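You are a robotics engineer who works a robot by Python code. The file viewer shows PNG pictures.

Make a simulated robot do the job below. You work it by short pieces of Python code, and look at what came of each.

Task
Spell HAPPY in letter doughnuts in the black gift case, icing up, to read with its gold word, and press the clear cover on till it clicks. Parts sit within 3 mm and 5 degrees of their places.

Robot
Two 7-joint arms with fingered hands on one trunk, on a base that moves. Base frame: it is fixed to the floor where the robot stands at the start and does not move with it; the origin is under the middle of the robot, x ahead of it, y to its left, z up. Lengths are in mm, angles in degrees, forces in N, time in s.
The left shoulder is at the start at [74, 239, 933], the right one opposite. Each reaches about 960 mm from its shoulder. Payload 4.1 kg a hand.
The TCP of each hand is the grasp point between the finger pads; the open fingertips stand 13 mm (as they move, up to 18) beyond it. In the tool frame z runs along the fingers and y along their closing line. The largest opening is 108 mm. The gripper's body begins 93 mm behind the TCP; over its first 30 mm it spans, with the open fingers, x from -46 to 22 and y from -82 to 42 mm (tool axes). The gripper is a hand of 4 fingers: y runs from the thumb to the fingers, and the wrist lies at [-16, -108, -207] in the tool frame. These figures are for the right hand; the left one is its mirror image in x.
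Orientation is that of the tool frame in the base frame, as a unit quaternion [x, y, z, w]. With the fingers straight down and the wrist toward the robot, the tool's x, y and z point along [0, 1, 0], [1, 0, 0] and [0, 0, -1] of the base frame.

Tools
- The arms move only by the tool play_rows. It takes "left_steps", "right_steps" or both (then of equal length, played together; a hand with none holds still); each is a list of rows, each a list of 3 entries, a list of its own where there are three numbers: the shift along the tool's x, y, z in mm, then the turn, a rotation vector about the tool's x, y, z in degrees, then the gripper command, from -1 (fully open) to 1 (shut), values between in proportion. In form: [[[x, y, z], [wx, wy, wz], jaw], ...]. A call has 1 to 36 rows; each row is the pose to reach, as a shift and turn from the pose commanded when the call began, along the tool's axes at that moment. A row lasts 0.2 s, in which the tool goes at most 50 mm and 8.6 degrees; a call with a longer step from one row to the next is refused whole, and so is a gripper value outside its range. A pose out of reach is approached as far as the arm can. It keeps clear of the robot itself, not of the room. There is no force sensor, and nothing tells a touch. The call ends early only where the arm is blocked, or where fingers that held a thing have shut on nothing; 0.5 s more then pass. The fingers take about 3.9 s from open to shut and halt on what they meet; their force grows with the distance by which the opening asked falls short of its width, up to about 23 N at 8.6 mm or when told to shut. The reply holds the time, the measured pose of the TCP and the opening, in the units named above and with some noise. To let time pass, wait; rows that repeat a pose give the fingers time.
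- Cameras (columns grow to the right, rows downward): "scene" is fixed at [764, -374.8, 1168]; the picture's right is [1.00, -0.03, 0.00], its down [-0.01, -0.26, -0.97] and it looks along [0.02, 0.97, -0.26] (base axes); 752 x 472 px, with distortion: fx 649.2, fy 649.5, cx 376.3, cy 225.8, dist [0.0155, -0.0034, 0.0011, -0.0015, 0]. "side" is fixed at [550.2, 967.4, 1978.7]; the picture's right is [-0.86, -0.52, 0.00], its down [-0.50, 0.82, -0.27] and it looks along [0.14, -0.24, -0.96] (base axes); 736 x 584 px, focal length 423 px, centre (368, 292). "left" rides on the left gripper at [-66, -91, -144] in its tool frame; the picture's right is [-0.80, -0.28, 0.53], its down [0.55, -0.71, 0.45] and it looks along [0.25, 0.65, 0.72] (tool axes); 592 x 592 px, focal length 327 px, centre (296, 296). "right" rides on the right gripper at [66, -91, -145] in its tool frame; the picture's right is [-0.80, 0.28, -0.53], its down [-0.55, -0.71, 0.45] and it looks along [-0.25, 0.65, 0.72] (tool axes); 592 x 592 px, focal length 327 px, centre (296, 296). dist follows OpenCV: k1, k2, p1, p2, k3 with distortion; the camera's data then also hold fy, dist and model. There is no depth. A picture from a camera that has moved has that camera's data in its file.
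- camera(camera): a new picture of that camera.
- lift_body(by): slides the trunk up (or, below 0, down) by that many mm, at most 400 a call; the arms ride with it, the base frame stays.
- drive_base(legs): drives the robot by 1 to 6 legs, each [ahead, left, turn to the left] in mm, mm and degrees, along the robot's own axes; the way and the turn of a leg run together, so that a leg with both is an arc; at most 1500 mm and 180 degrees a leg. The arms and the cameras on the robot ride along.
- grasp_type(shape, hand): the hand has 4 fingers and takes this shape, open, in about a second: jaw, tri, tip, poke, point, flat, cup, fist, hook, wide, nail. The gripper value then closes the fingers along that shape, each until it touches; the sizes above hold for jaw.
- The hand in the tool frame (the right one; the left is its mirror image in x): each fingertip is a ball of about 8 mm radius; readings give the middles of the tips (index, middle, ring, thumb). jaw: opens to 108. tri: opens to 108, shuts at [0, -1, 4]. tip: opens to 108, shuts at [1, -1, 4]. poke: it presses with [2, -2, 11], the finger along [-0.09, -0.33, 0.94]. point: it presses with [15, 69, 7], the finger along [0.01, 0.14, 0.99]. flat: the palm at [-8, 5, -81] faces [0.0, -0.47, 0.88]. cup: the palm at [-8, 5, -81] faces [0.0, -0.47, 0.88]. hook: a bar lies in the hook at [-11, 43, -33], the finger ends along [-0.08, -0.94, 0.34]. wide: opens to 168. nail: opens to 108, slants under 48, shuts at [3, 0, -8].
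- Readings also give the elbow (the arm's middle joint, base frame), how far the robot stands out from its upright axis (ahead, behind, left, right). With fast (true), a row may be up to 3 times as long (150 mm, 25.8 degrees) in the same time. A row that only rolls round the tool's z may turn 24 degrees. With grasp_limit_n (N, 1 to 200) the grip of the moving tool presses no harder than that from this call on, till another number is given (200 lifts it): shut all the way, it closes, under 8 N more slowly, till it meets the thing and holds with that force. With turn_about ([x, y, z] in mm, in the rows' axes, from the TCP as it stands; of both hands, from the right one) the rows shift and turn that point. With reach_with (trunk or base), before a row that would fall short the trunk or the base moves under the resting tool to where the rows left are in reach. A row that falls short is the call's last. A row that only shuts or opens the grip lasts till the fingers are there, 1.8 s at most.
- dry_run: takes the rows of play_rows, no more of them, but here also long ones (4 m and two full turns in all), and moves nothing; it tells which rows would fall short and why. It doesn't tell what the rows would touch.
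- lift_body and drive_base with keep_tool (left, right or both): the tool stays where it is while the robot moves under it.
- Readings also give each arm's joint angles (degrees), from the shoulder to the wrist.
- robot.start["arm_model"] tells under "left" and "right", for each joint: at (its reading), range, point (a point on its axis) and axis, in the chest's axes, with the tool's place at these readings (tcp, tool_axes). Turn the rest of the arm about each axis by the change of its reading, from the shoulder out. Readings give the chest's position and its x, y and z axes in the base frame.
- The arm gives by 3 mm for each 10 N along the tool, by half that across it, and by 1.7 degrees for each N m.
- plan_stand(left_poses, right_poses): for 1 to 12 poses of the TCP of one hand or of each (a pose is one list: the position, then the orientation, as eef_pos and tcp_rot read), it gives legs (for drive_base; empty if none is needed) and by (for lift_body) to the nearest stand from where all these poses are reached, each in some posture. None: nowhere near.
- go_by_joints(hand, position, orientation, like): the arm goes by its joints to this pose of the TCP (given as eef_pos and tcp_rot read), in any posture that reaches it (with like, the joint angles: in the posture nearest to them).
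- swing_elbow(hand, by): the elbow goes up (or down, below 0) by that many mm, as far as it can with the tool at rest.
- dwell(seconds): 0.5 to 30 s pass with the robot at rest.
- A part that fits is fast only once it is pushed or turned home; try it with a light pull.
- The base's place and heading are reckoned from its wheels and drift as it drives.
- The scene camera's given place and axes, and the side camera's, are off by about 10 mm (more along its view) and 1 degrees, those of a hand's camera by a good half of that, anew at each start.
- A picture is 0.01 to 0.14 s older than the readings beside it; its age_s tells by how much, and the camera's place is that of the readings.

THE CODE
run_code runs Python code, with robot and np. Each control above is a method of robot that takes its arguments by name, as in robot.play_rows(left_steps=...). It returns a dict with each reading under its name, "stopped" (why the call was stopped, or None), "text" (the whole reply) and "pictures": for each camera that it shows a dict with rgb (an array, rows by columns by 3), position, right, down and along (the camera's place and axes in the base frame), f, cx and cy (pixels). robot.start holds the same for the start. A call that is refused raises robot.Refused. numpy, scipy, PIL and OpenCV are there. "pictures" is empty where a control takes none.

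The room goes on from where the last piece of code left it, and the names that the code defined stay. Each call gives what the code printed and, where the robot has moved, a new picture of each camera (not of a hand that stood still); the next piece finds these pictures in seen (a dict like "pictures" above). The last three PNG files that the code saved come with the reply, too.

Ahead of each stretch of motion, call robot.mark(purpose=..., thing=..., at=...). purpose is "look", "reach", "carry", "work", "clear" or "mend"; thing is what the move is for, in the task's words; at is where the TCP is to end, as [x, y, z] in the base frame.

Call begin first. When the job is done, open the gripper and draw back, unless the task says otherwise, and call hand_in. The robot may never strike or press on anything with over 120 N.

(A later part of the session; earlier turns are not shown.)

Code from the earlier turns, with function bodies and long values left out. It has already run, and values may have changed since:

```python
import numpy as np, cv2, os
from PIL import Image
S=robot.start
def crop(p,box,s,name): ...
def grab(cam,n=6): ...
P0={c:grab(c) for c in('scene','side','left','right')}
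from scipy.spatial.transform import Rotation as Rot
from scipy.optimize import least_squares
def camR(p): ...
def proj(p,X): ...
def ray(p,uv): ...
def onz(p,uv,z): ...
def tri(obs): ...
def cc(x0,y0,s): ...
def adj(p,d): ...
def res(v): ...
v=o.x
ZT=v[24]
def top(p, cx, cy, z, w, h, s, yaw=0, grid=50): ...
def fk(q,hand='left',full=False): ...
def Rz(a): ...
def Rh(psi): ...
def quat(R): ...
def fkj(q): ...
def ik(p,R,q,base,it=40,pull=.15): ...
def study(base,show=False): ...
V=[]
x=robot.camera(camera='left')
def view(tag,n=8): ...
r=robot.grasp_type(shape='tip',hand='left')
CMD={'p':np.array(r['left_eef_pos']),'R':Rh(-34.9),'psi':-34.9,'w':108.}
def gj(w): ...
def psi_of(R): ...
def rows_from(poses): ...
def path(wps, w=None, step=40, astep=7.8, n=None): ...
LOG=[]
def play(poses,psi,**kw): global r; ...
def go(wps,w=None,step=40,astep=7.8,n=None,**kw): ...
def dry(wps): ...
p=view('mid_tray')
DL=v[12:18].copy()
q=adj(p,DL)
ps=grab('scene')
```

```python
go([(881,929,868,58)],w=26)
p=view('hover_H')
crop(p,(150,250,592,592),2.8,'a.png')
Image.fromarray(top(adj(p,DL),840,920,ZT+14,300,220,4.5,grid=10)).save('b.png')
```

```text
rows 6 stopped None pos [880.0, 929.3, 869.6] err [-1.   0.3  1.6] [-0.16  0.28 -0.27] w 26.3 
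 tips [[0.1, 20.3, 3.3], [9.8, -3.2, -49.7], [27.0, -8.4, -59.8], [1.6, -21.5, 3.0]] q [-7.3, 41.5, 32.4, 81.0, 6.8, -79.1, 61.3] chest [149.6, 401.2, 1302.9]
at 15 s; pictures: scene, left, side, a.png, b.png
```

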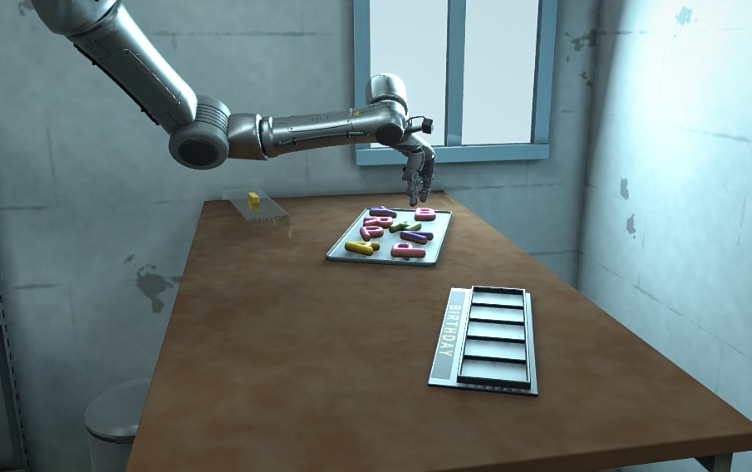

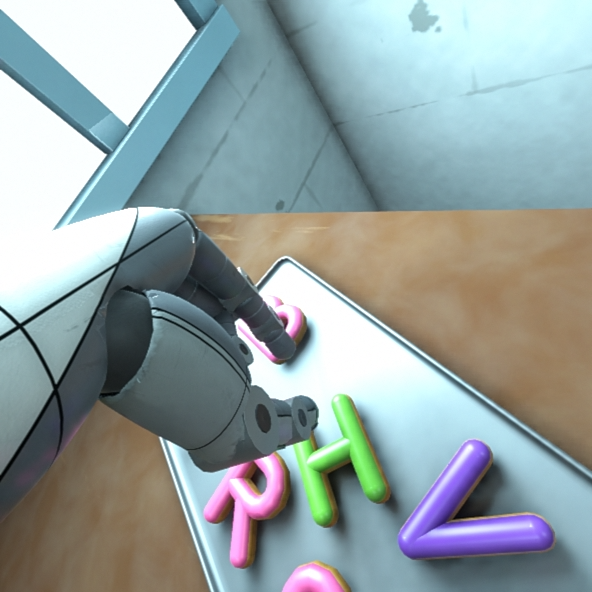

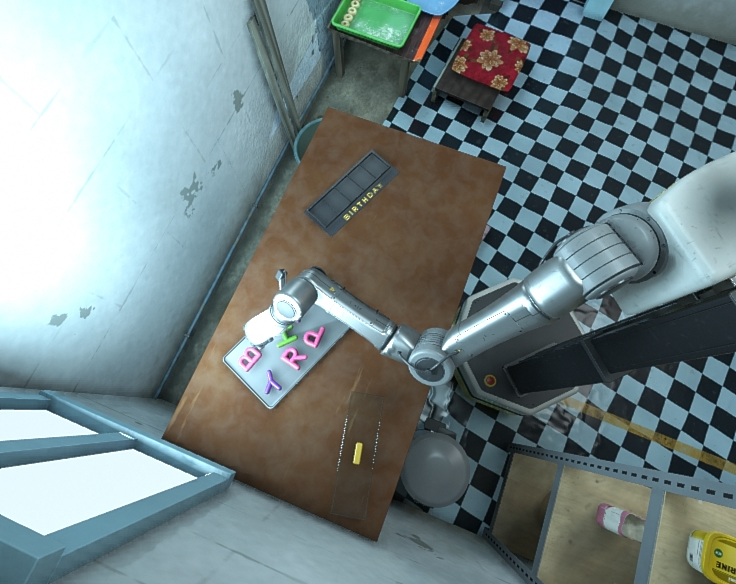

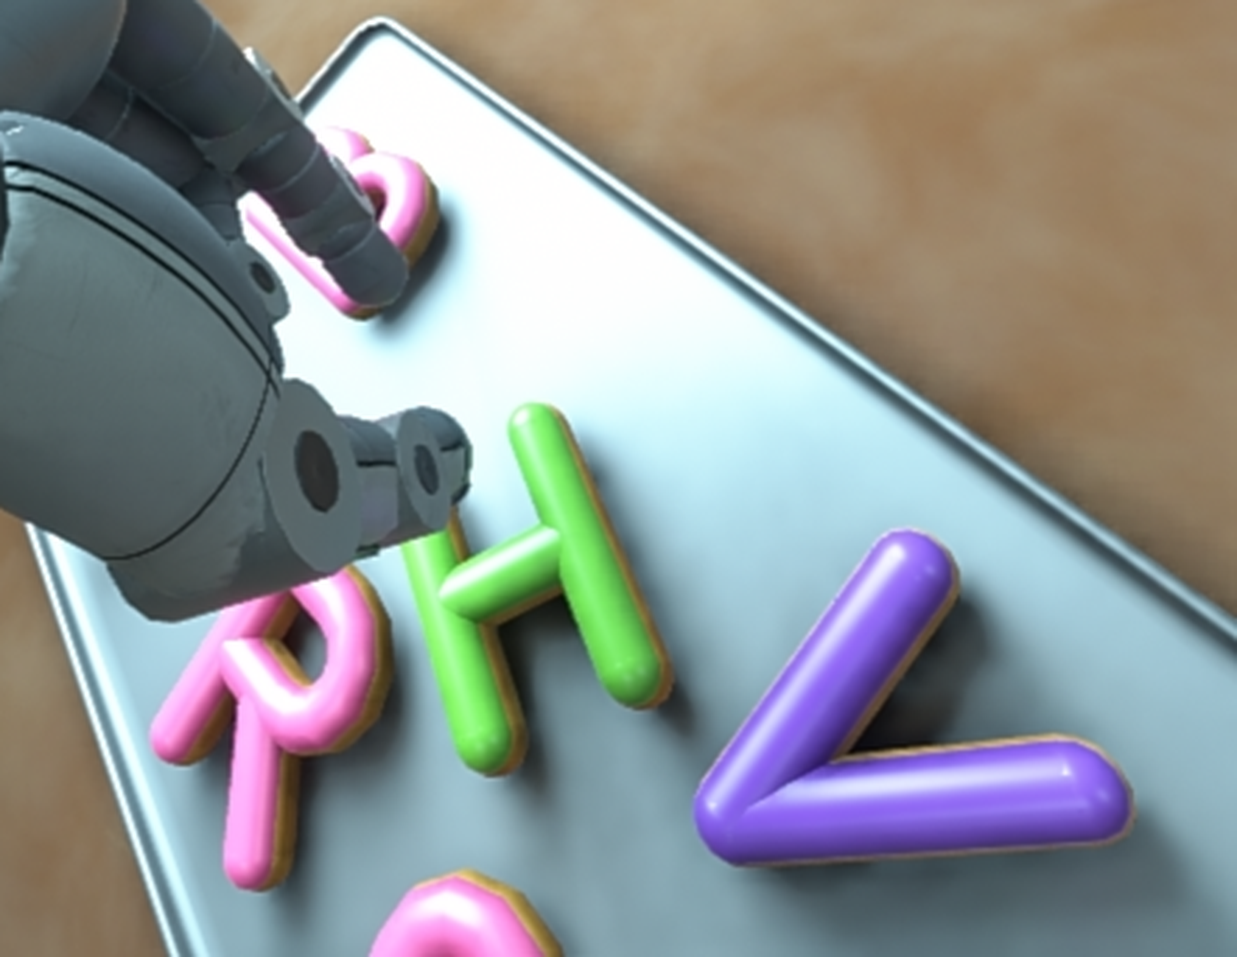

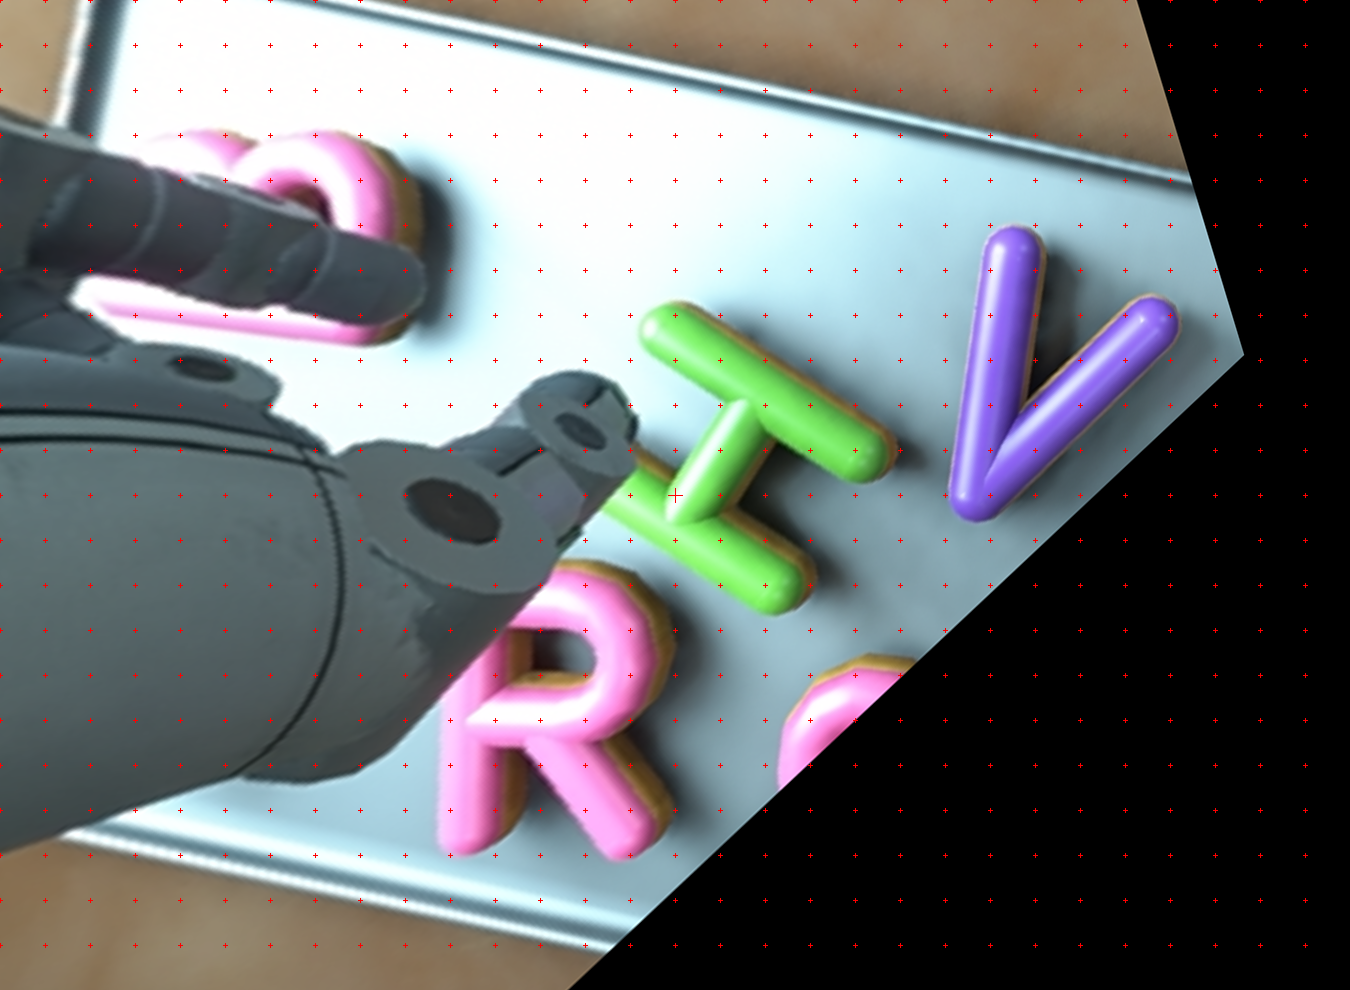

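```python
ps2=grab('scene'); pd2=grab('side')
a=np.array(crop(P0['scene'],(310,190,470,280),6,'t.png')); b=np.array(crop(ps2,(310,190,470,280),6,'t.png'))
Image.fromarray(np.vstack([a,b])).save('a.png')
d=np.abs(ps2['rgb'].astype(int)-P0['scene']['rgb'])*4
Image.fromarray(d.clip(0,255).astype(np.uint8)).save('b.png')
# nominal mount of the left camera in the tool frame
MS=[];TS=[]
for p in V+[dict(P0['left'],r=S)]:
    Rm=Rot.from_quat(p['r']['left_tcp_rot']).as_matrix()
    MS.append(Rm.T@camR(p)); TS.append(Rm.T@(p['position']-p['r']['left_eef_pos'])); print(TS[-1],Rot.from_matrix(MS[-1]).as_rotvec(degrees=True))
crop(V[1],(215,245,375,545),3.5,'c.png')
```

```text
[ -66.81  -92.78 -145.59] [ -34.29  -48.06 -141.18]
[ -66.03  -92.76 -144.2 ] [ -34.2   -48.09 -141.27]
[ -65.7   -91.92 -144.1 ] [ -34.47  -48.1  -141.27]
[ -64.8   -92.36 -144.22] [ -34.29  -48.06 -141.32]
[ -63.8   -92.4  -144.18] [ -34.36  -48.2  -141.28]
at 15 s; pictures: a.png, b.png, c.png
```

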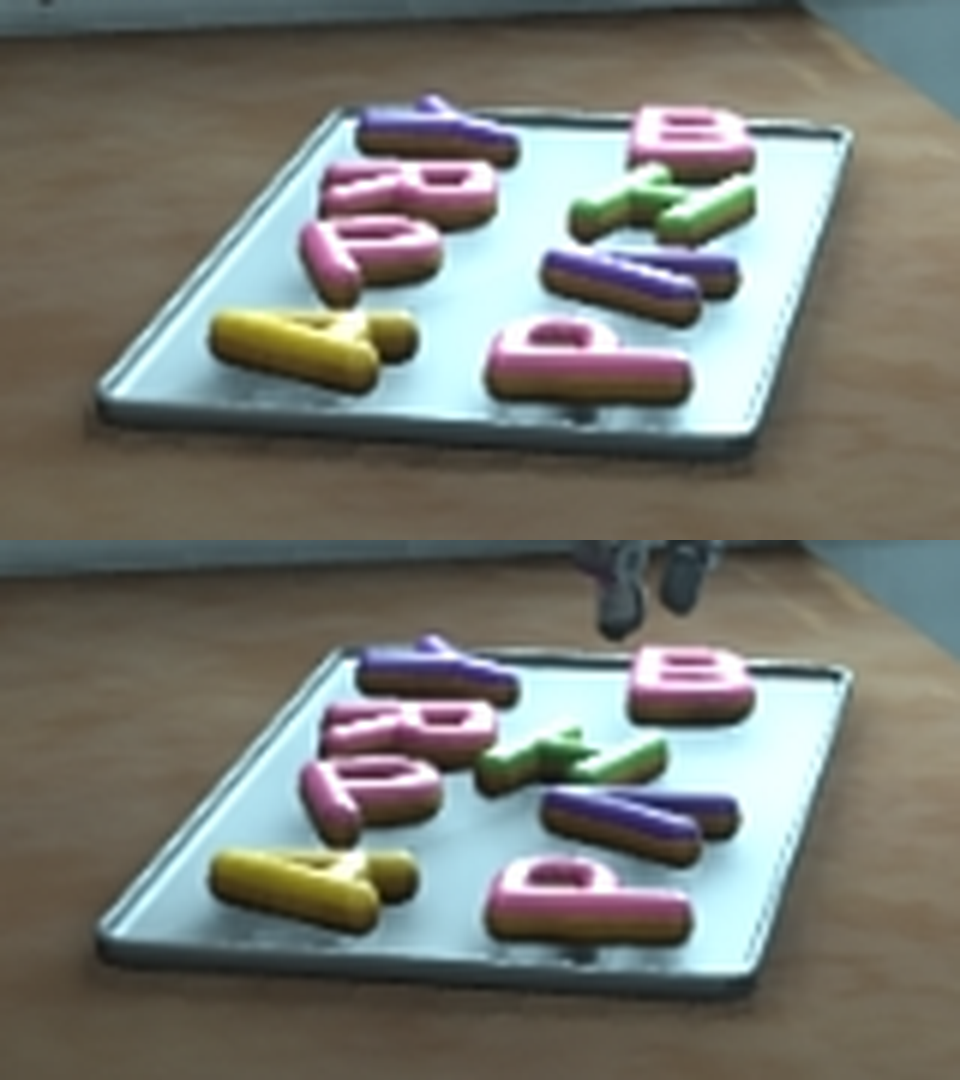

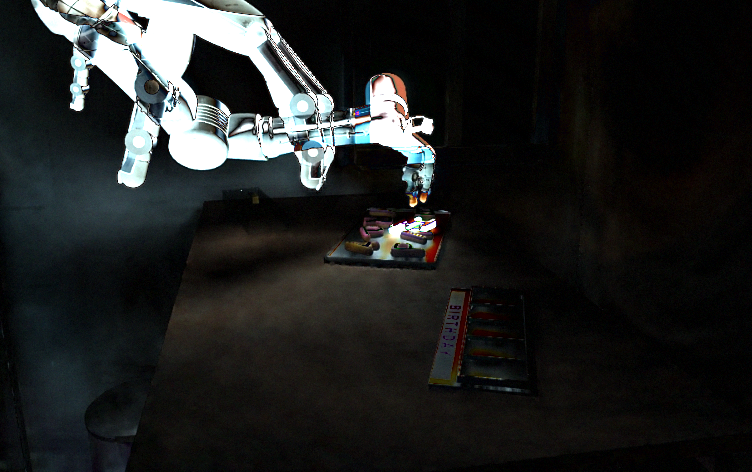

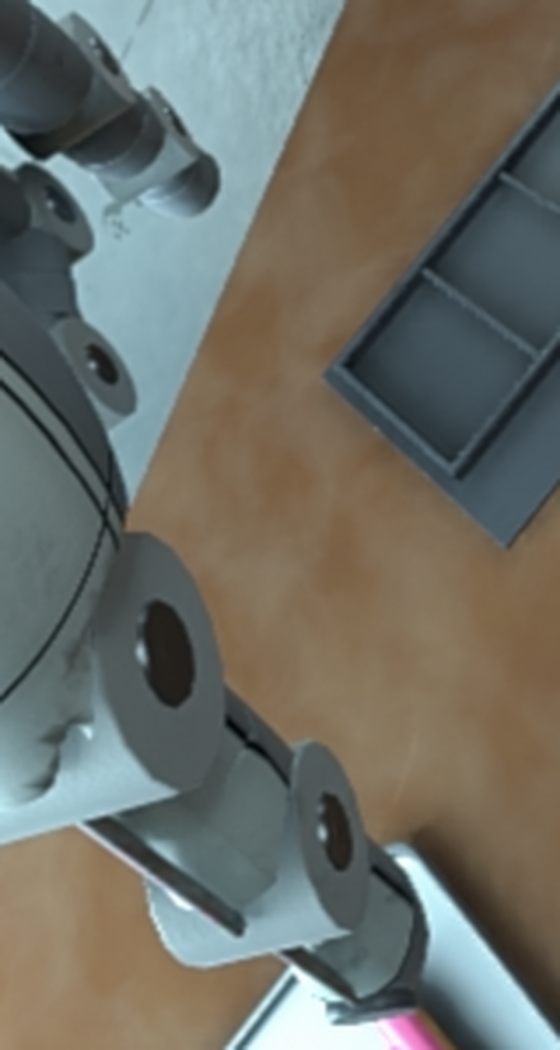

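```python
from scipy.ndimage import map_coordinates, gaussian_filter1d
M0=Rot.from_matrix(MS).mean().as_matrix(); T0=np.mean(TS,0)
def toolpose(p):
    R=camR(p)@M0.T; return p['position']-R@T0,R
for p in V:
    a,R=toolpose(p); print(p['tag'],a,psi_of(R),R[:,2]*57.3)
SH=dict(hu=16.,hv=25.,r=6.2,pa=.15,pb=.75,pf=-.12,pc=.25,ya=-.35,yy=0.,rf=0.)
def skel(L,s=None):
    s=s or SH; L=L[0]
    def bowl(f):
        m=(1+f)/2;h=(1-f)/2; return [(-1,1),(s['pa'],1),(s['pb'],1-s['pc']*h),(1,m),(s['pb'],f+s['pc']*h),(s['pa'],f),(-1,f)]
    xa=(1-s['ya'])/2
    pl={'H':[[(-1,-1),(-1,1)],[(1,-1),(1,1)],[(-1,0),(1,0)]],'V':[[(-1,1),(0,-1),(1,1)]],
        'A':[[(-1,-1),(0,1),(1,-1)],[(-xa,s['ya']),(xa,s['ya'])]],'P':[[(-1,-1),(-1,1)],bowl(s['pf'])],
        'Y':[[(-1,1),(0,s['yy']),(1,1)],[(0,s['yy']),(0,-1)]],'R':[[(-1,-1),(-1,1)],bowl(s['rf']),[(-.1,s['rf']),(1,-1)]]}[L]
    return np.array([[(a[0]*s['hu'],a[1]*s['hv'],0),(b[0]*s['hu'],b[1]*s['hv'],0)] for l in pl for a,b in zip(l,l[1:])])
def LR(ps): # letter frame: u right, v up(yaw), optional tilts
    R=Rz(ps[3]-90)
    return R@Rot.from_rotvec([ps[4],ps[5],0],degrees=True).as_matrix() if len(ps)>4 else R
def segsW(L,ps,s=None): return skel(L,s)@LR(ps).T+np.array(ps[:3])
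def raydist(o,D,G):
    A=G[:,0]-o;B=G[:,1]-G[:,0]
    Ap=A[None]-(D@A.T)[...,None]*D[:,None];Bp=B[None]-(D@B.T)[...,None]*D[:,None]
    t=np.clip(-(Ap*Bp).sum(-1)/(Bp*Bp).sum(-1),0,1); W=Ap+t[...,None]*Bp; d=np.linalg.norm(W,axis=-1)
    k=d.argmin(1);i=np.arange(len(D)); return d[i,k],-W[i,k]/d[i,k,None]
def outline(q,G,rr,up=2):
    uv=proj(q,G.reshape(-1,3)); lo=np.clip(uv.min(0)-40,0,591).astype(int); hi=np.clip(uv.max(0)+40,0,592).astype(int)
    if (hi-lo).min()<5: return np.zeros((0,2)),np.zeros((0,2))
    U=np.stack(np.meshgrid(np.arange(lo[0],hi[0],1.),np.arange(lo[1],hi[1],1.)),-1)
    d=raydist(q['position'],ray(q,U.reshape(-1,2)),G)[0].reshape(U.shape[:2])-rr
    gy,gx=np.gradient(d); g=np.hypot(gx,gy)+1e-9; m=(np.abs(d/g)<.4)&(np.abs(d)<1)
    N=np.stack([gx,gy],-1)[m]/g[m][:,None]; return U[m]-N*(d/g)[m][:,None],N
def feat(rgb,L):
    R,G,B=[rgb[...,i].astype(float) for i in range(3)]; s=(R+G+B)/3+25
    return {'H':(G-(R*.7+B*.3))/s,'A':((R+G)/2-B)/200}.get(L[0], (B*.65+R*.35-G)/s if L[0] in 'VY' else ((R+B)/2-G)/s)
def edges(q,L,ps,rng=4,excl=None):
    U,N=outline(q,segsW(L,ps),SH['r']); F=feat(q['rgb'],L); t=np.arange(-rng-2,rng+2.01,.25); out=[]
    for u,n in zip(U,N):
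        X=u+t[:,None]*n
        if X.min()<2 or X.max()>590: continue
        f=map_coordinates(F,[X[:,1]-.5,X[:,0]-.5],order=1); g=-gaussian_filter1d(f,3,order=1); k=8+g[8:-8].argmax()
        if k<=8 or k>=len(t)-9 or f[k-8]-f[k+8]<.13: continue
        dk=.5*(g[k-1]-g[k+1])/(g[k-1]-2*g[k]+g[k+1]); out.append(u+n*(t[k]+dk*.25))
    out=np.array(out).reshape(-1,2)
    if excl is not None and len(out):
        out=out[[all(cv2.pointPolygonTest(np.array(e,np.float32),(float(a),float(b)),True)<-2 for e in excl) for a,b in out]]
    return out
def lres(q,L,ps,E,s=None):
    d,n=raydist(q['position'],ray(q,E),segsW(L,ps,s))
    th=np.arcsin(np.clip(-n[:,2],-1,1))  # how far below the equator the outline lies
    return d-(s or SH)['r']*np.cos(np.maximum(0,th-np.radians(12)))
LP={'V':[871,838,818,-25],'R':[797,950,818,-2],'P2':[783,871,818,99],'P1':[843,755,818,174],'H':[847,910,818,58],'A':[757,775,818,159],'Y':[812,1032,818,138]}
def fit1(q,L,ps,free=(0,1,3),excl=None,rngs=(8,4,2.5),prior=None):
    ps=np.array(ps,float); free=list(free); p0=ps.copy()
    for g in rngs:
        E=edges(q,L,ps,g,excl)
        def f(x):
            a=ps.copy();a[free]=x; e=lres(q,L,a,E)
            return e if prior is None else np.r_[e,(x-p0[free])/np.array(prior)]
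        o=least_squares(f,ps[free],loss='cauchy',f_scale=.1*g); ps[free]=o.x
    return ps,E,np.median(np.abs(o.fun))
def overlay(q,items,box,s,name,lines=()):
    im=np.array(crop(q,box,s,'/tmp/t.png'))
    for L,ps,E in items:
        for u in outline(q,segsW(L,ps),SH['r'])[0]: cv2.circle(im,tuple(int(x) for x in (u-box[:2])*s),1,(255,0,0),-1)
        if E is not None:
            for u in E: cv2.circle(im,tuple(int(x) for x in (u-box[:2])*s),1,(0,0,255),-1)
    for a,b in lines:
        a,b=[tuple(int(x*16) for x in (proj(q,X)-box[:2])*s-.5) for X in(a,b)]; cv2.line(im,a,b,(255,60,0),1,cv2.LINE_AA,4)
    if name: Image.fromarray(im).save(name)
    return im
for vi,Ls,nm in((2,['V','R','P2','P1','A'],'a.png'),(3,['V','R','H'],'b.png')):
    q=adj(V[vi],DL); it=[]
    for L in Ls:
        ps,E,e=fit1(q,L,LP[L]); print(vi,L,ps,len(E),e); it.append((L,ps,E)); LP[L]=ps
    overlay(q,it,(190,340,592,592),3.2,nm)
```

```text
after_drive [ 808.91  595.07 1096.91] -34.96493396320444 [ -0.22  -0.07 -57.3 ]
tip_open [ 808.13  594.91 1095.71] -34.915615317620585 [ -0.17  -0.09 -57.3 ]
mid_tray [849.45 830.27 959.79] 24.97396846525993 [ -0.01   0.09 -57.3 ]
hover_H [879.46 929.58 869.27] 57.76490201375098 [ -0.28  -0.21 -57.3 ]
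2 V [866.74 838.67 818.   -27.73] 131 0.2716941286618324
2 R [791.88 949.15 818.    -2.29] 207 0.5584051272263713
2 P2 [779.11 867.04 818.    98.78] 225 0.23170192997187122
2 P1 [843.82 756.4  818.   172.99] 258 0.19042292092686974
2 A [756.04 776.84 818.   158.6 ] 145 0.19230905658008446
3 V [861.41 842.04 818.   -27.77] 340 0.16575153017762911
3 R [791.79 947.23 818.    -3.26] 299 0.5042236063689742
3 H [849.05 909.01 818.    56.75] 225 0.14618585673381101
at 15 s; pictures: a.png, t.png, b.png
```

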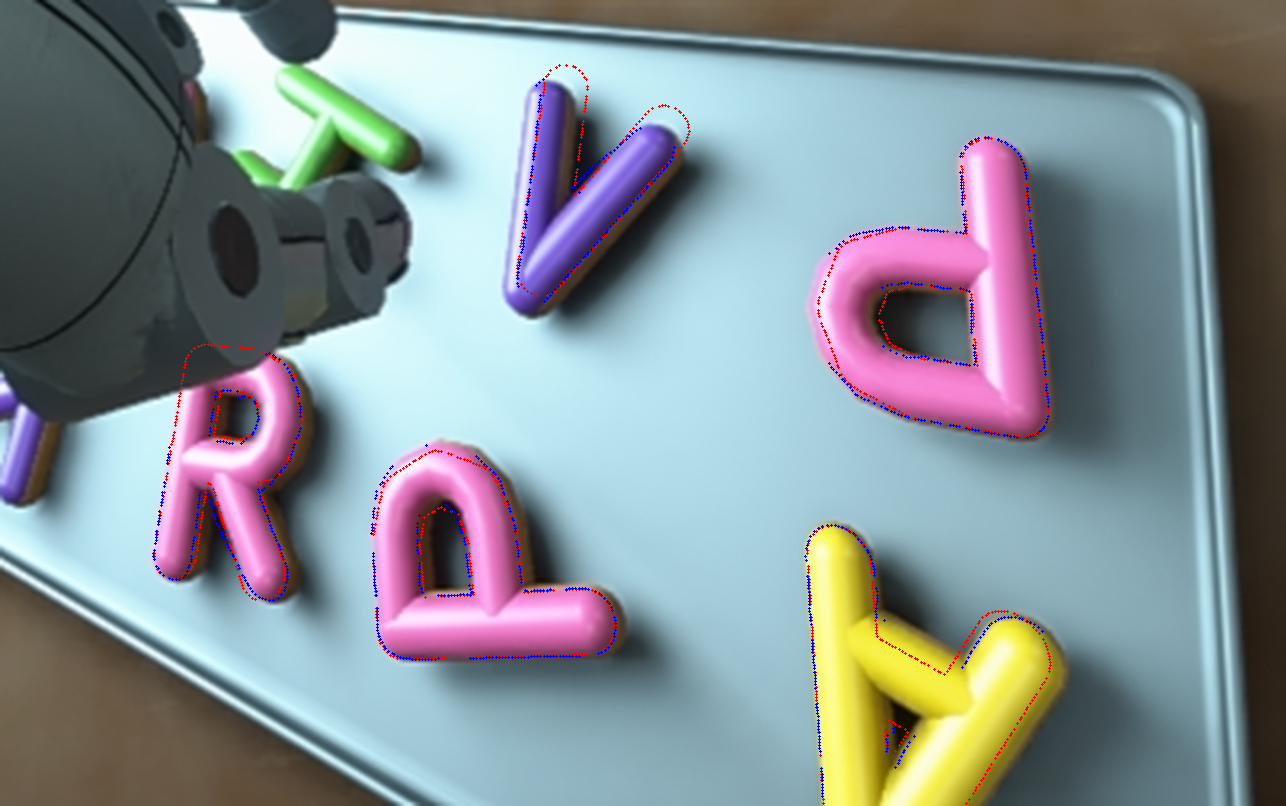

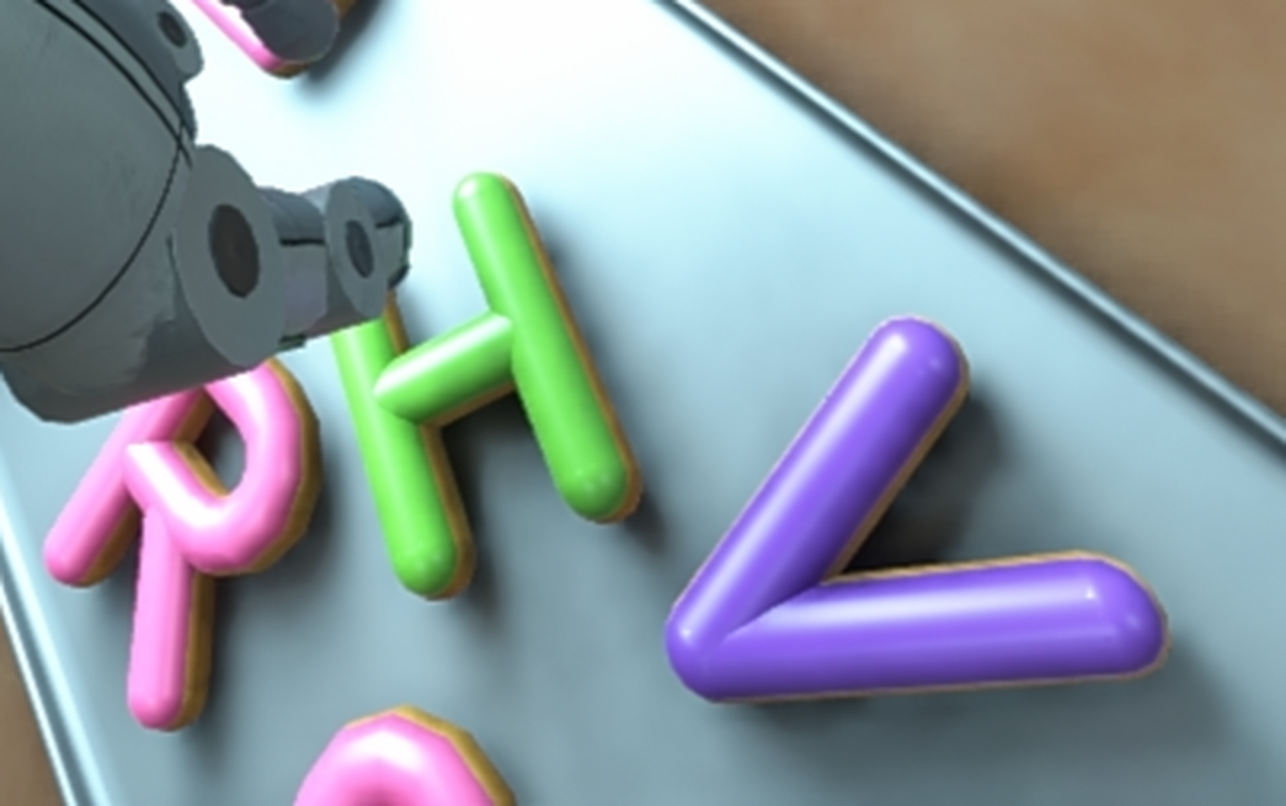

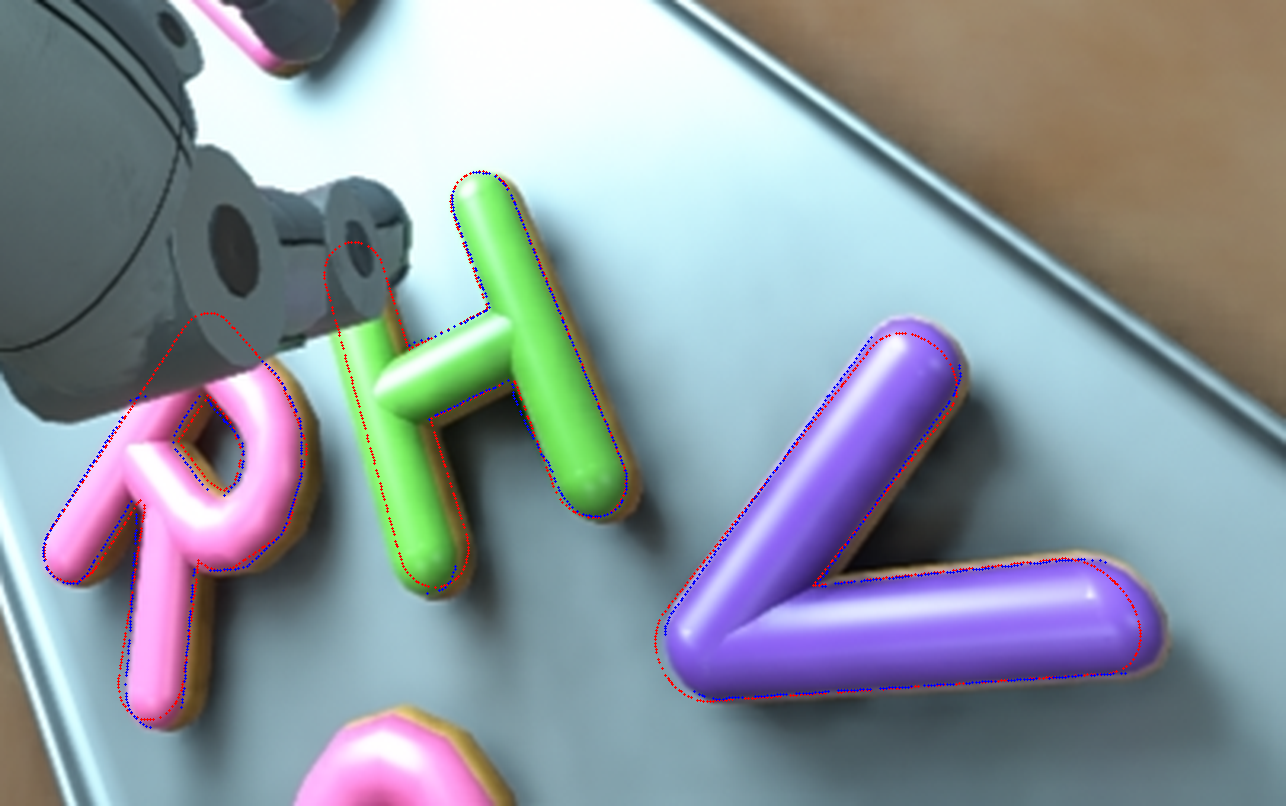

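```python
def crop(p,box,s,name=None):
    im=Image.fromarray(p['rgb'] if isinstance(p,dict) else p).crop(box)
    im=im.resize((int(round(im.width*s)),int(round(im.height*s))),Image.LANCZOS)
    if name and 't.png' not in name: im.save(name)
    return im
def toolcam(d,rgb=None):
    return adj(dict(position=T0,right=M0[:,0],down=M0[:,1],along=M0[:,2],f=326.8,cx=296.,cy=296.,rgb=rgb),d)
TIPS=[([0.1,20.3,3.3],[282.1,346.4]),([-1.2,62.1,3.1],[266.4,295.3]),([1.6,-21.5,3.0],[302.9,410.7])]
for d in(np.zeros(6),DL): print([proj(toolcam(d),a)-b for a,b in TIPS])
SH.update(hu=17.3,hv=25.3,r=6.)
LP.update(V=np.array([865,841,818,-26.]),H=np.array([848,910,818,57.]),A=np.array([756,776,818,158.]))
LO=[(2,'V'),(2,'R'),(2,'P2'),(2,'P1'),(2,'A'),(3,'V'),(3,'R'),(3,'H'),(3,'P2'),(0,'P1'),(1,'P1')]
VD={}
def joint(LO,rng,shk=('hu','hv','r','pa','pb','pf','pc','ya','rf')):
    global DL,ZL
    Ls=sorted({L for _,L in LO}); vs=sorted({i for i,_ in LO})
    Es=[edges(adj(adj(V[i],VD.get(i,np.zeros(6))),DL),L,LP[L],rng) for i,L in LO]
    def un(x):
        s=dict(SH);s.update(zip(shk,x[7:7+len(shk)])); k=7+len(shk)
        lp={L:np.array([x[k+3*j],x[k+3*j+1],x[6],x[k+3*j+2]]) for j,L in enumerate(Ls)}; k+=3*len(Ls)
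        return x[:6],s,lp,{i:x[k+6*j:k+6*j+6] for j,i in enumerate(vs)}
    def f(x):
        d,s,lp,vd=un(x); Q={i:adj(adj(V[i],vd[i]),d) for i in vs}; r=[]
        for (i,L),E in zip(LO,Es):
            if len(E):
                e=lres(Q[i],L,lp[L],E,s); c=.12*rng; r.append(np.sign(e)*c*np.sqrt(np.log1p((e/c)**2))/(1.6 if L=='R' else .8))
        r.append(d/[3.5,3.5,5,.4,.4,.4]); r+= [vd[i]/[.5,.5,.5,.08,.08,.08] for i in vs]
        r+=[(proj(toolcam(d),a)-b)/1.5 for a,b in TIPS]
        return np.concatenate(r)
    x0=np.r_[DL,LP[Ls[0]][2],[SH[k] for k in shk],np.ravel([[LP[L][0],LP[L][1],LP[L][3]] for L in Ls]),np.ravel([VD.get(i,np.zeros(6)) for i in vs])]
    o=least_squares(f,x0,x_scale='jac',max_nfev=25); DL,s,lp,vd=un(o.x); SH.update(s); LP.update(lp); VD.update(vd)
    sd_=np.sqrt(np.diag(np.linalg.pinv(o.jac.T@o.jac)))
    print('cost',o.cost,len(o.fun),'DL',DL,'z',o.x[6],'sd',sd_[:7]); return Es
for g in(7,5,3,2): Es=joint(LO,g)
print({k:round(float(x),3) for k,x in SH.items()}); print(LP); print(VD); print([proj(toolcam(DL),a)-b for a,b in TIPS])
def cam(i): 
    i=i%len(V); return adj(adj(V[i],VD.get(i,np.zeros(6))),DL)
for vi,nm in((2,'a.png'),(3,'b.png')):
    overlay(cam(vi),[(L,LP[L],E) for (i,L),E in zip(LO,Es) if i==vi],(192,342,592,592),3.2,nm)
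```

```text
[array([  4.82, -12.69]), array([  5.54, -10.62]), array([  2.93, -12.51])]
[array([ 3.22, -2.97]), array([ 4.05, -1.58]), array([ 1.23, -1.7 ])]
cost 530.4452153066544 2771 DL [ 2.69 -3.19  1.48  0.96 -0.08  0.17] z 822.517344724254 sd [0.79 0.69 1.73 0.2  0.21 0.18 1.91]
cost 303.035382979098 2749 DL [ 2.33 -3.62  2.24  0.84  0.04  0.13] z 820.3757168060748 sd [0.8  0.7  1.75 0.21 0.21 0.18 1.93]
cost 107.90069458159415 2675 DL [ 1.75 -3.75  2.74  0.79  0.21  0.09] z 818.8254942973338 sd [0.81 0.71 1.76 0.21 0.22 0.18 1.95]
cost 73.50256080095797 2664 DL [ 1.59 -3.93  3.2   0.72  0.25  0.11] z 818.5248685365419 sd [0.83 0.72 1.78 0.21 0.22 0.18 1.97]
{'hu': 16.851, 'hv': 24.782, 'r': 6.079, 'pa': 0.435, 'pb': 0.884, 'pf': -0.117, 'pc': 0.471, 'ya': -0.518, 'yy': 0.0, 'rf': -0.04}
{'V': array([864.49, 842.88, 818.52, -27.27]), 'R': array([794.64, 947.71, 818.52,  -1.07]), 'P2': array([783.12, 866.42, 818.52,  98.97]), 'P1': array([845.89, 757.87, 818.52, 172.79]), 'H': array([850.07, 910.19, 818.52,  56.58]), 'A': array([758.83, 776.78, 818.52, 157.95]), 'Y': [812, 1032, 818, 138]}
{0: array([-0.35,  0.47, -0.31, -0.12, -0.05,  0.06]), 1: array([ 0.41, -0.46,  0.27,  0.11,  0.06, -0.06]), 2: array([ 0.24, -0.24,  0.2 ,  0.04,  0.01, -0.01]), 3: array([-0.33,  0.09, -0.05,  0.  , -0.02,  0.01])}
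[array([ 0.59, -1.17]), array([ 1.35, -0.77]), array([-1.22,  1.81])]
at 15 s; pictures: a.png, b.png
```

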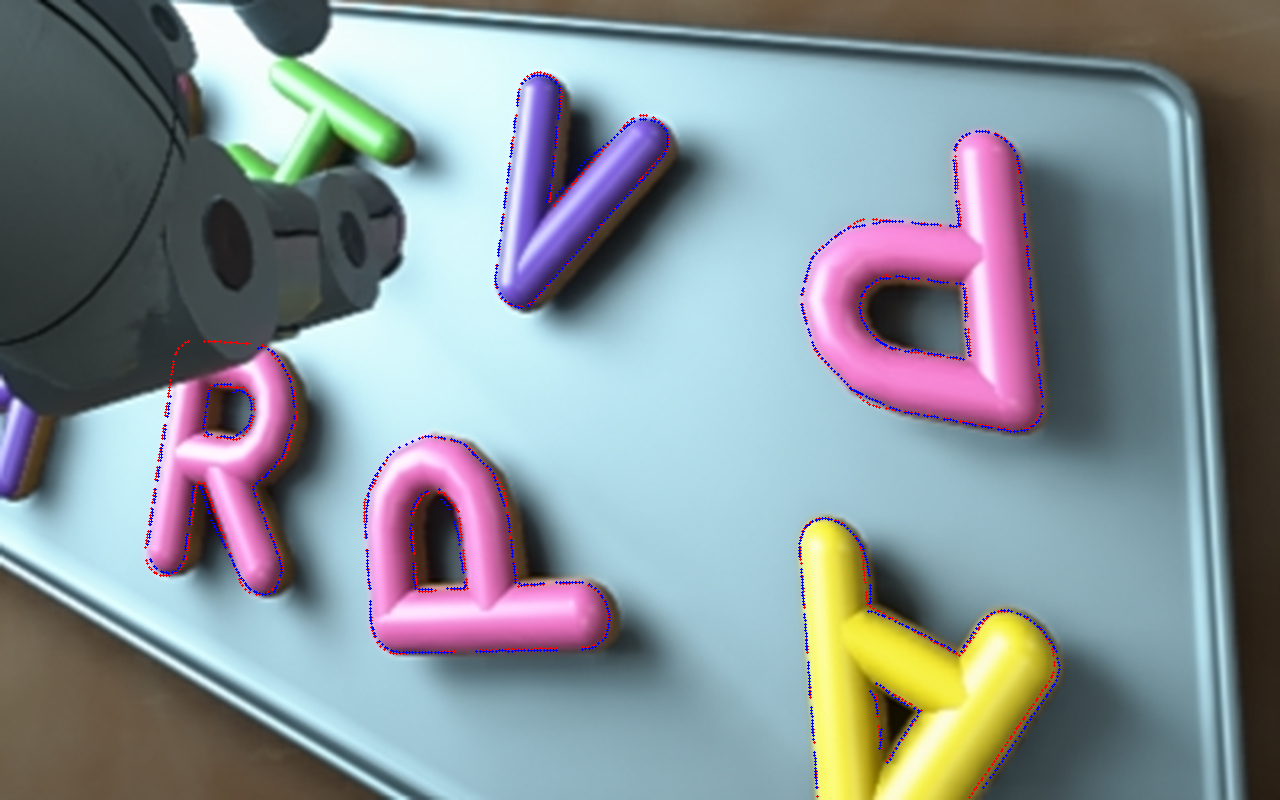

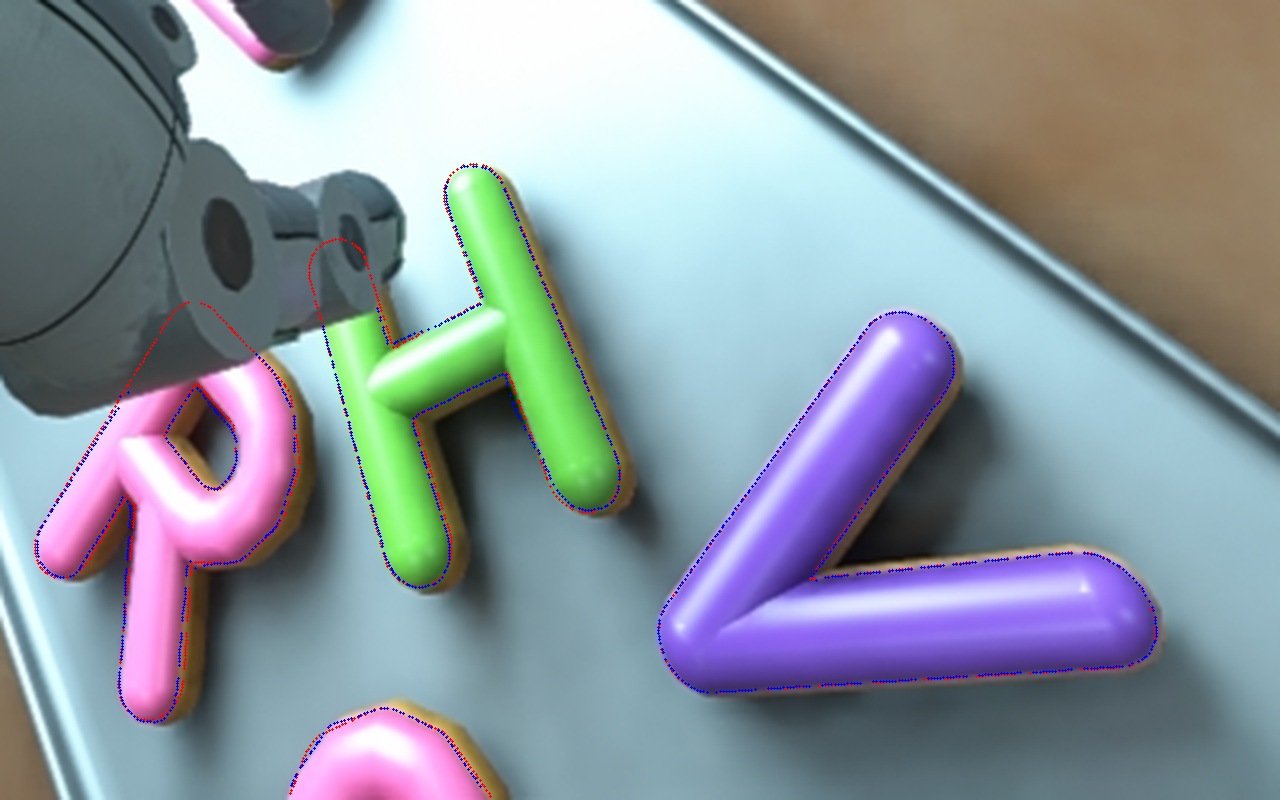

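```python
MID=np.array([0.85,-0.6,3.15])  # middle between the two tip centres, tool frame
def tcp_for(pt,psi): return np.array(pt)-Rh(psi)@MID
g=tcp_for([850.1,910.2,837],56.6); print(g)
robot.mark(purpose='reach',thing='letter doughnut H',at=[851,910,821])
go([(*g,56.6)],w=26,step=25)
p=view('pre_H')
q=cam(-1)
for L in('H','V','R'):
    ps,E,e=fit1(q,L,LP[L]); print(L,ps,ps-LP[L],len(E),e)
overlay(q,[(L,LP[L],None) for L in 'HVR'],(192,292,592,592),3.2,'a.png')
```

```text
[851.14 910.23 840.15]
rows 4 stopped None pos [850.0, 910.7, 840.1] err [-1.14  0.47 -0.05] [ 0.1   0.33 -0.21] w 26.3 
 tips [[0.1, 20.3, 3.3], [9.8, -3.2, -49.7], [27.0, -8.4, -59.8], [1.6, -21.5, 3.0]] q [-10.8, 36.5, 31.8, 86.2, 4.3, -78.0, 62.3] chest [149.3, 401.1, 1302.9]
H [849.23 911.53 818.52  56.84] [-0.84  1.34  0.    0.26] 286 0.1577418964693016
V [863.75 844.05 818.52 -27.28] [-0.74  1.17  0.   -0.01] 413 0.07373028807570847
R [793.61 948.86 818.52  -2.  ] [-1.03  1.15  0.   -0.92] 73 0.2690776606725711
at 16 s; pictures: scene, left, side, a.png
```

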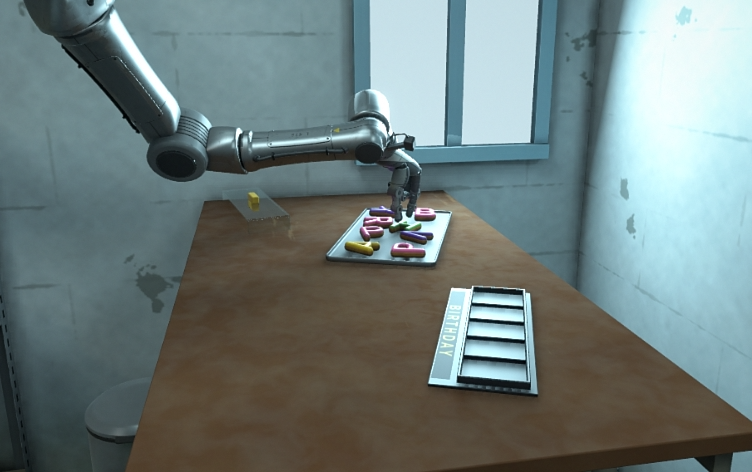

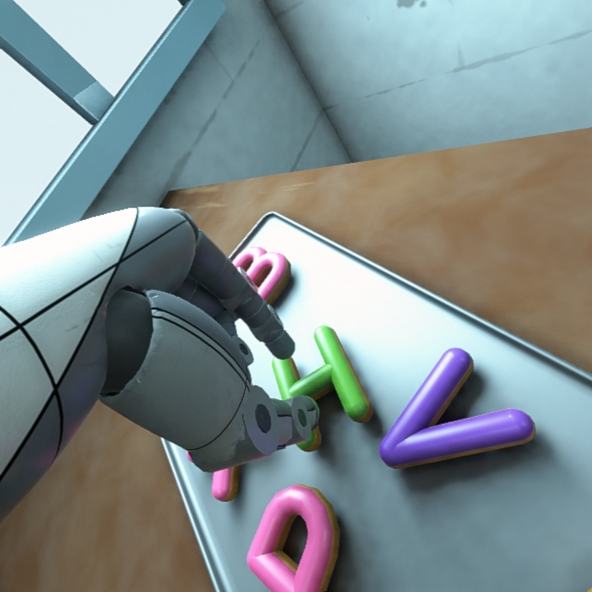

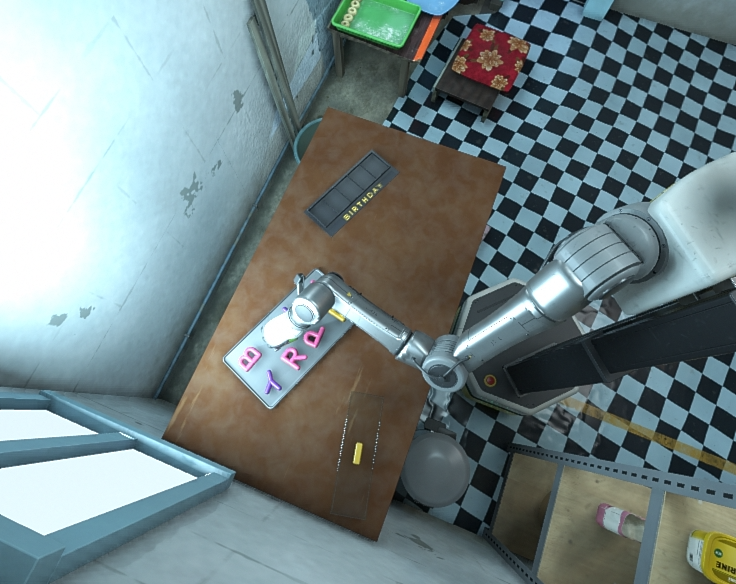

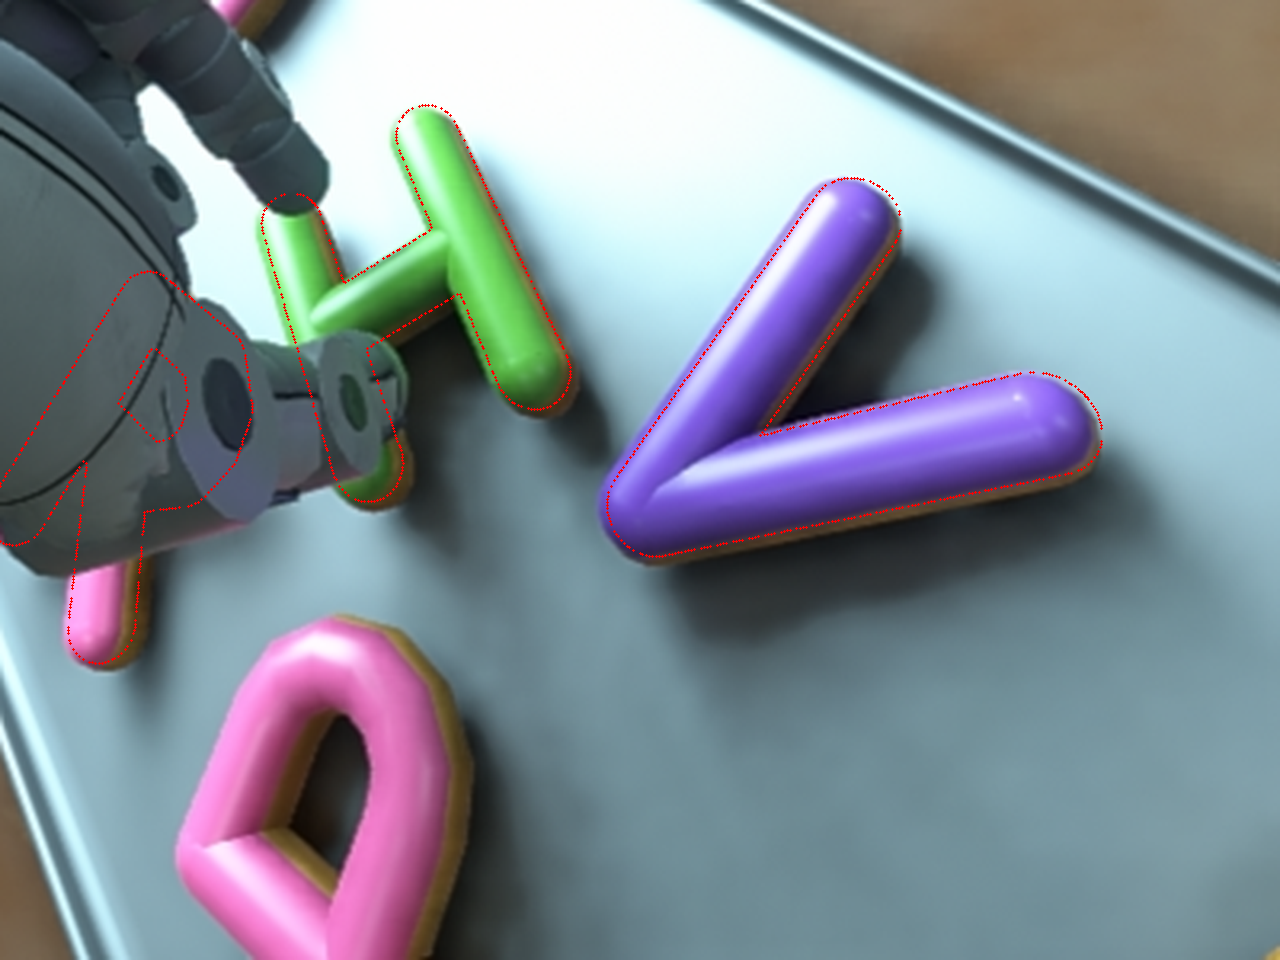

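```python
LO+=[(4,'V'),(4,'H'),(4,'P2')]
for g_ in(4,2.5,2): Es=joint(LO,g_)
print({k:round(float(x),3) for k,x in SH.items()}); print(LP); print(VD)
def tp(i): i=i%len(V); return toolpose(adj(V[i],VD.get(i,np.zeros(6))))
a,R=tp(-1); print('tool',a,psi_of(R),'H in tool',R.T@(LP['H'][:3]-a))
# dough outline
from scipy.ndimage import gaussian_filter
def dough_score(dz,rr):
    s=[]
    for i,L in[(4,'P2'),(3,'R'),(3,'H'),(3,'V'),(4,'V'),(4,'H')]:
        q=cam(i); ps=LP[L].copy(); ps[2]-=dz; U,N=outline(q,segsW(L,ps),rr)
        m=raydist(q['position'],ray(q,U),segsW(L,LP[L]))[0]>SH['r']+.7
        F=q['rgb'][...,0].astype(float)-q['rgb'][...,2]
        t=np.arange(-3,3.01,.25); X=U[m][:,None]+t[None,:,None]*N[m][:,None]
        f=map_coordinates(F,[X[...,1]-.5,X[...,0]-.5],order=1); g=-gaussian_filter1d(f,2,order=1,axis=1); k=g.argmax(1); ok=(g.max(1)>2)&(k>1)&(k<23)
        s.append((q,L,X[np.arange(len(k)),k][ok]))
    return s
ds=dough_score(4.5,6.7)
def fd(x): return np.concatenate([raydist(q['position'],ray(q,E),segsW(L,LP[L]-[0,0,x[0],0]))[0]-x[1] for q,L,E in ds if len(E)])
o=least_squares(fd,[4.5,6.7],loss='cauchy',f_scale=.3); print('dough',o.x,np.median(abs(o.fun)),len(o.fun))
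ps3=grab('scene',10)
def circ(im,q,X,rad,box,s,col=(255,0,0)):
    u=(proj(q,X)-box[:2])*s; rp=rad*q['f']/((X-q['position'])@q['along'])*s
    cv2.circle(im,(int(u[0]),int(u[1])),int(rp),col,1,cv2.LINE_AA)
DS=v[:6].copy()
for g_ in (3,2):
    qs=adj(ps3,DS); EE={L:edges(qs,L,LP[L],g_) for L in('P1','P2','V','H','R')}
    def fs(d):
        q=adj(ps3,d); out=[]
        for L,E in EE.items():
            dd,n=raydist(q['position'],ray(q,E),segsW(L,LP[L])); out.append(lres(q,L,LP[L],E))
        return np.r_[np.concatenate(out),(d-v[:6])/[5,5,8,.3,.3,.3]]
    DS=least_squares(fs,DS,loss='cauchy',f_scale=1).x
print(DS,v[:6]); qs=adj(ps3,DS); box=(355,190,445,262)
im=overlay(qs,[(L,LP[L],None) for L in EE],box,13,None)
for t in(0,3): circ(im,qs,a+R@r['left_fingertips'][t],8,box,13,(255,255,0))
Image.fromarray(im).save('a.png')
```

```text
cost 197.59167342081886 3604 DL [ 2.27 -3.66  1.55  0.86  0.07  0.14] z 820.6563340191602 sd [0.74 0.64 1.61 0.18 0.19 0.17 1.71]
cost 121.54804306441477 3700 DL [ 2.1  -3.94  2.15  0.77  0.12  0.15] z 819.937836264486 sd [0.75 0.65 1.57 0.17 0.19 0.15 1.65]
cost 92.96801415510556 3625 DL [ 2.04 -4.06  2.49  0.71  0.14  0.17] z 819.8487716999124 sd [0.77 0.66 1.64 0.19 0.2  0.17 1.73]
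{'hu': 16.833, 'hv': 24.689, 'r': 6.046, 'pa': 0.453, 'pb': 0.885, 'pf': -0.118, 'pc': 0.487, 'ya': -0.518, 'yy': 0.0, 'rf': -0.036}
{'V': array([864.16, 842.78, 819.85, -27.27]), 'R': array([794.32, 947.38, 819.85,  -1.34]), 'P2': array([782.96, 866.44, 819.85,  98.88]), 'P1': array([845.52, 757.96, 819.85, 172.78]), 'H': array([849.7 , 909.93, 819.85,  56.73]), 'A': array([758.77, 776.82, 819.85, 157.95]), 'Y': [812, 1032, 818, 138]}
{0: array([-0.3 ,  0.48, -0.31, -0.12, -0.04,  0.05]), 1: array([ 0.45, -0.44,  0.27,  0.11,  0.07, -0.07]), 2: array([ 0.05, -0.28,  0.24,  0.04, -0.01,  0.01]), 3: array([-0.78,  0.22, -0.01,  0.  , -0.05,  0.04]), 4: array([ 0.58, -0.1 , -0.11, -0.  ,  0.03, -0.03])}
tool [847.8  912.29 842.17] 56.58518894980005 H in tool [-2.95 -0.9  22.31]
dough [4.18 7.03] 0.1489561271293467 986
[  3.33 -10.42 -14.06  -0.66  -0.43   0.27] [ 2.62 -2.98  1.03 -0.43 -0.46  0.2 ]
at 16 s; pictures: a.png
```

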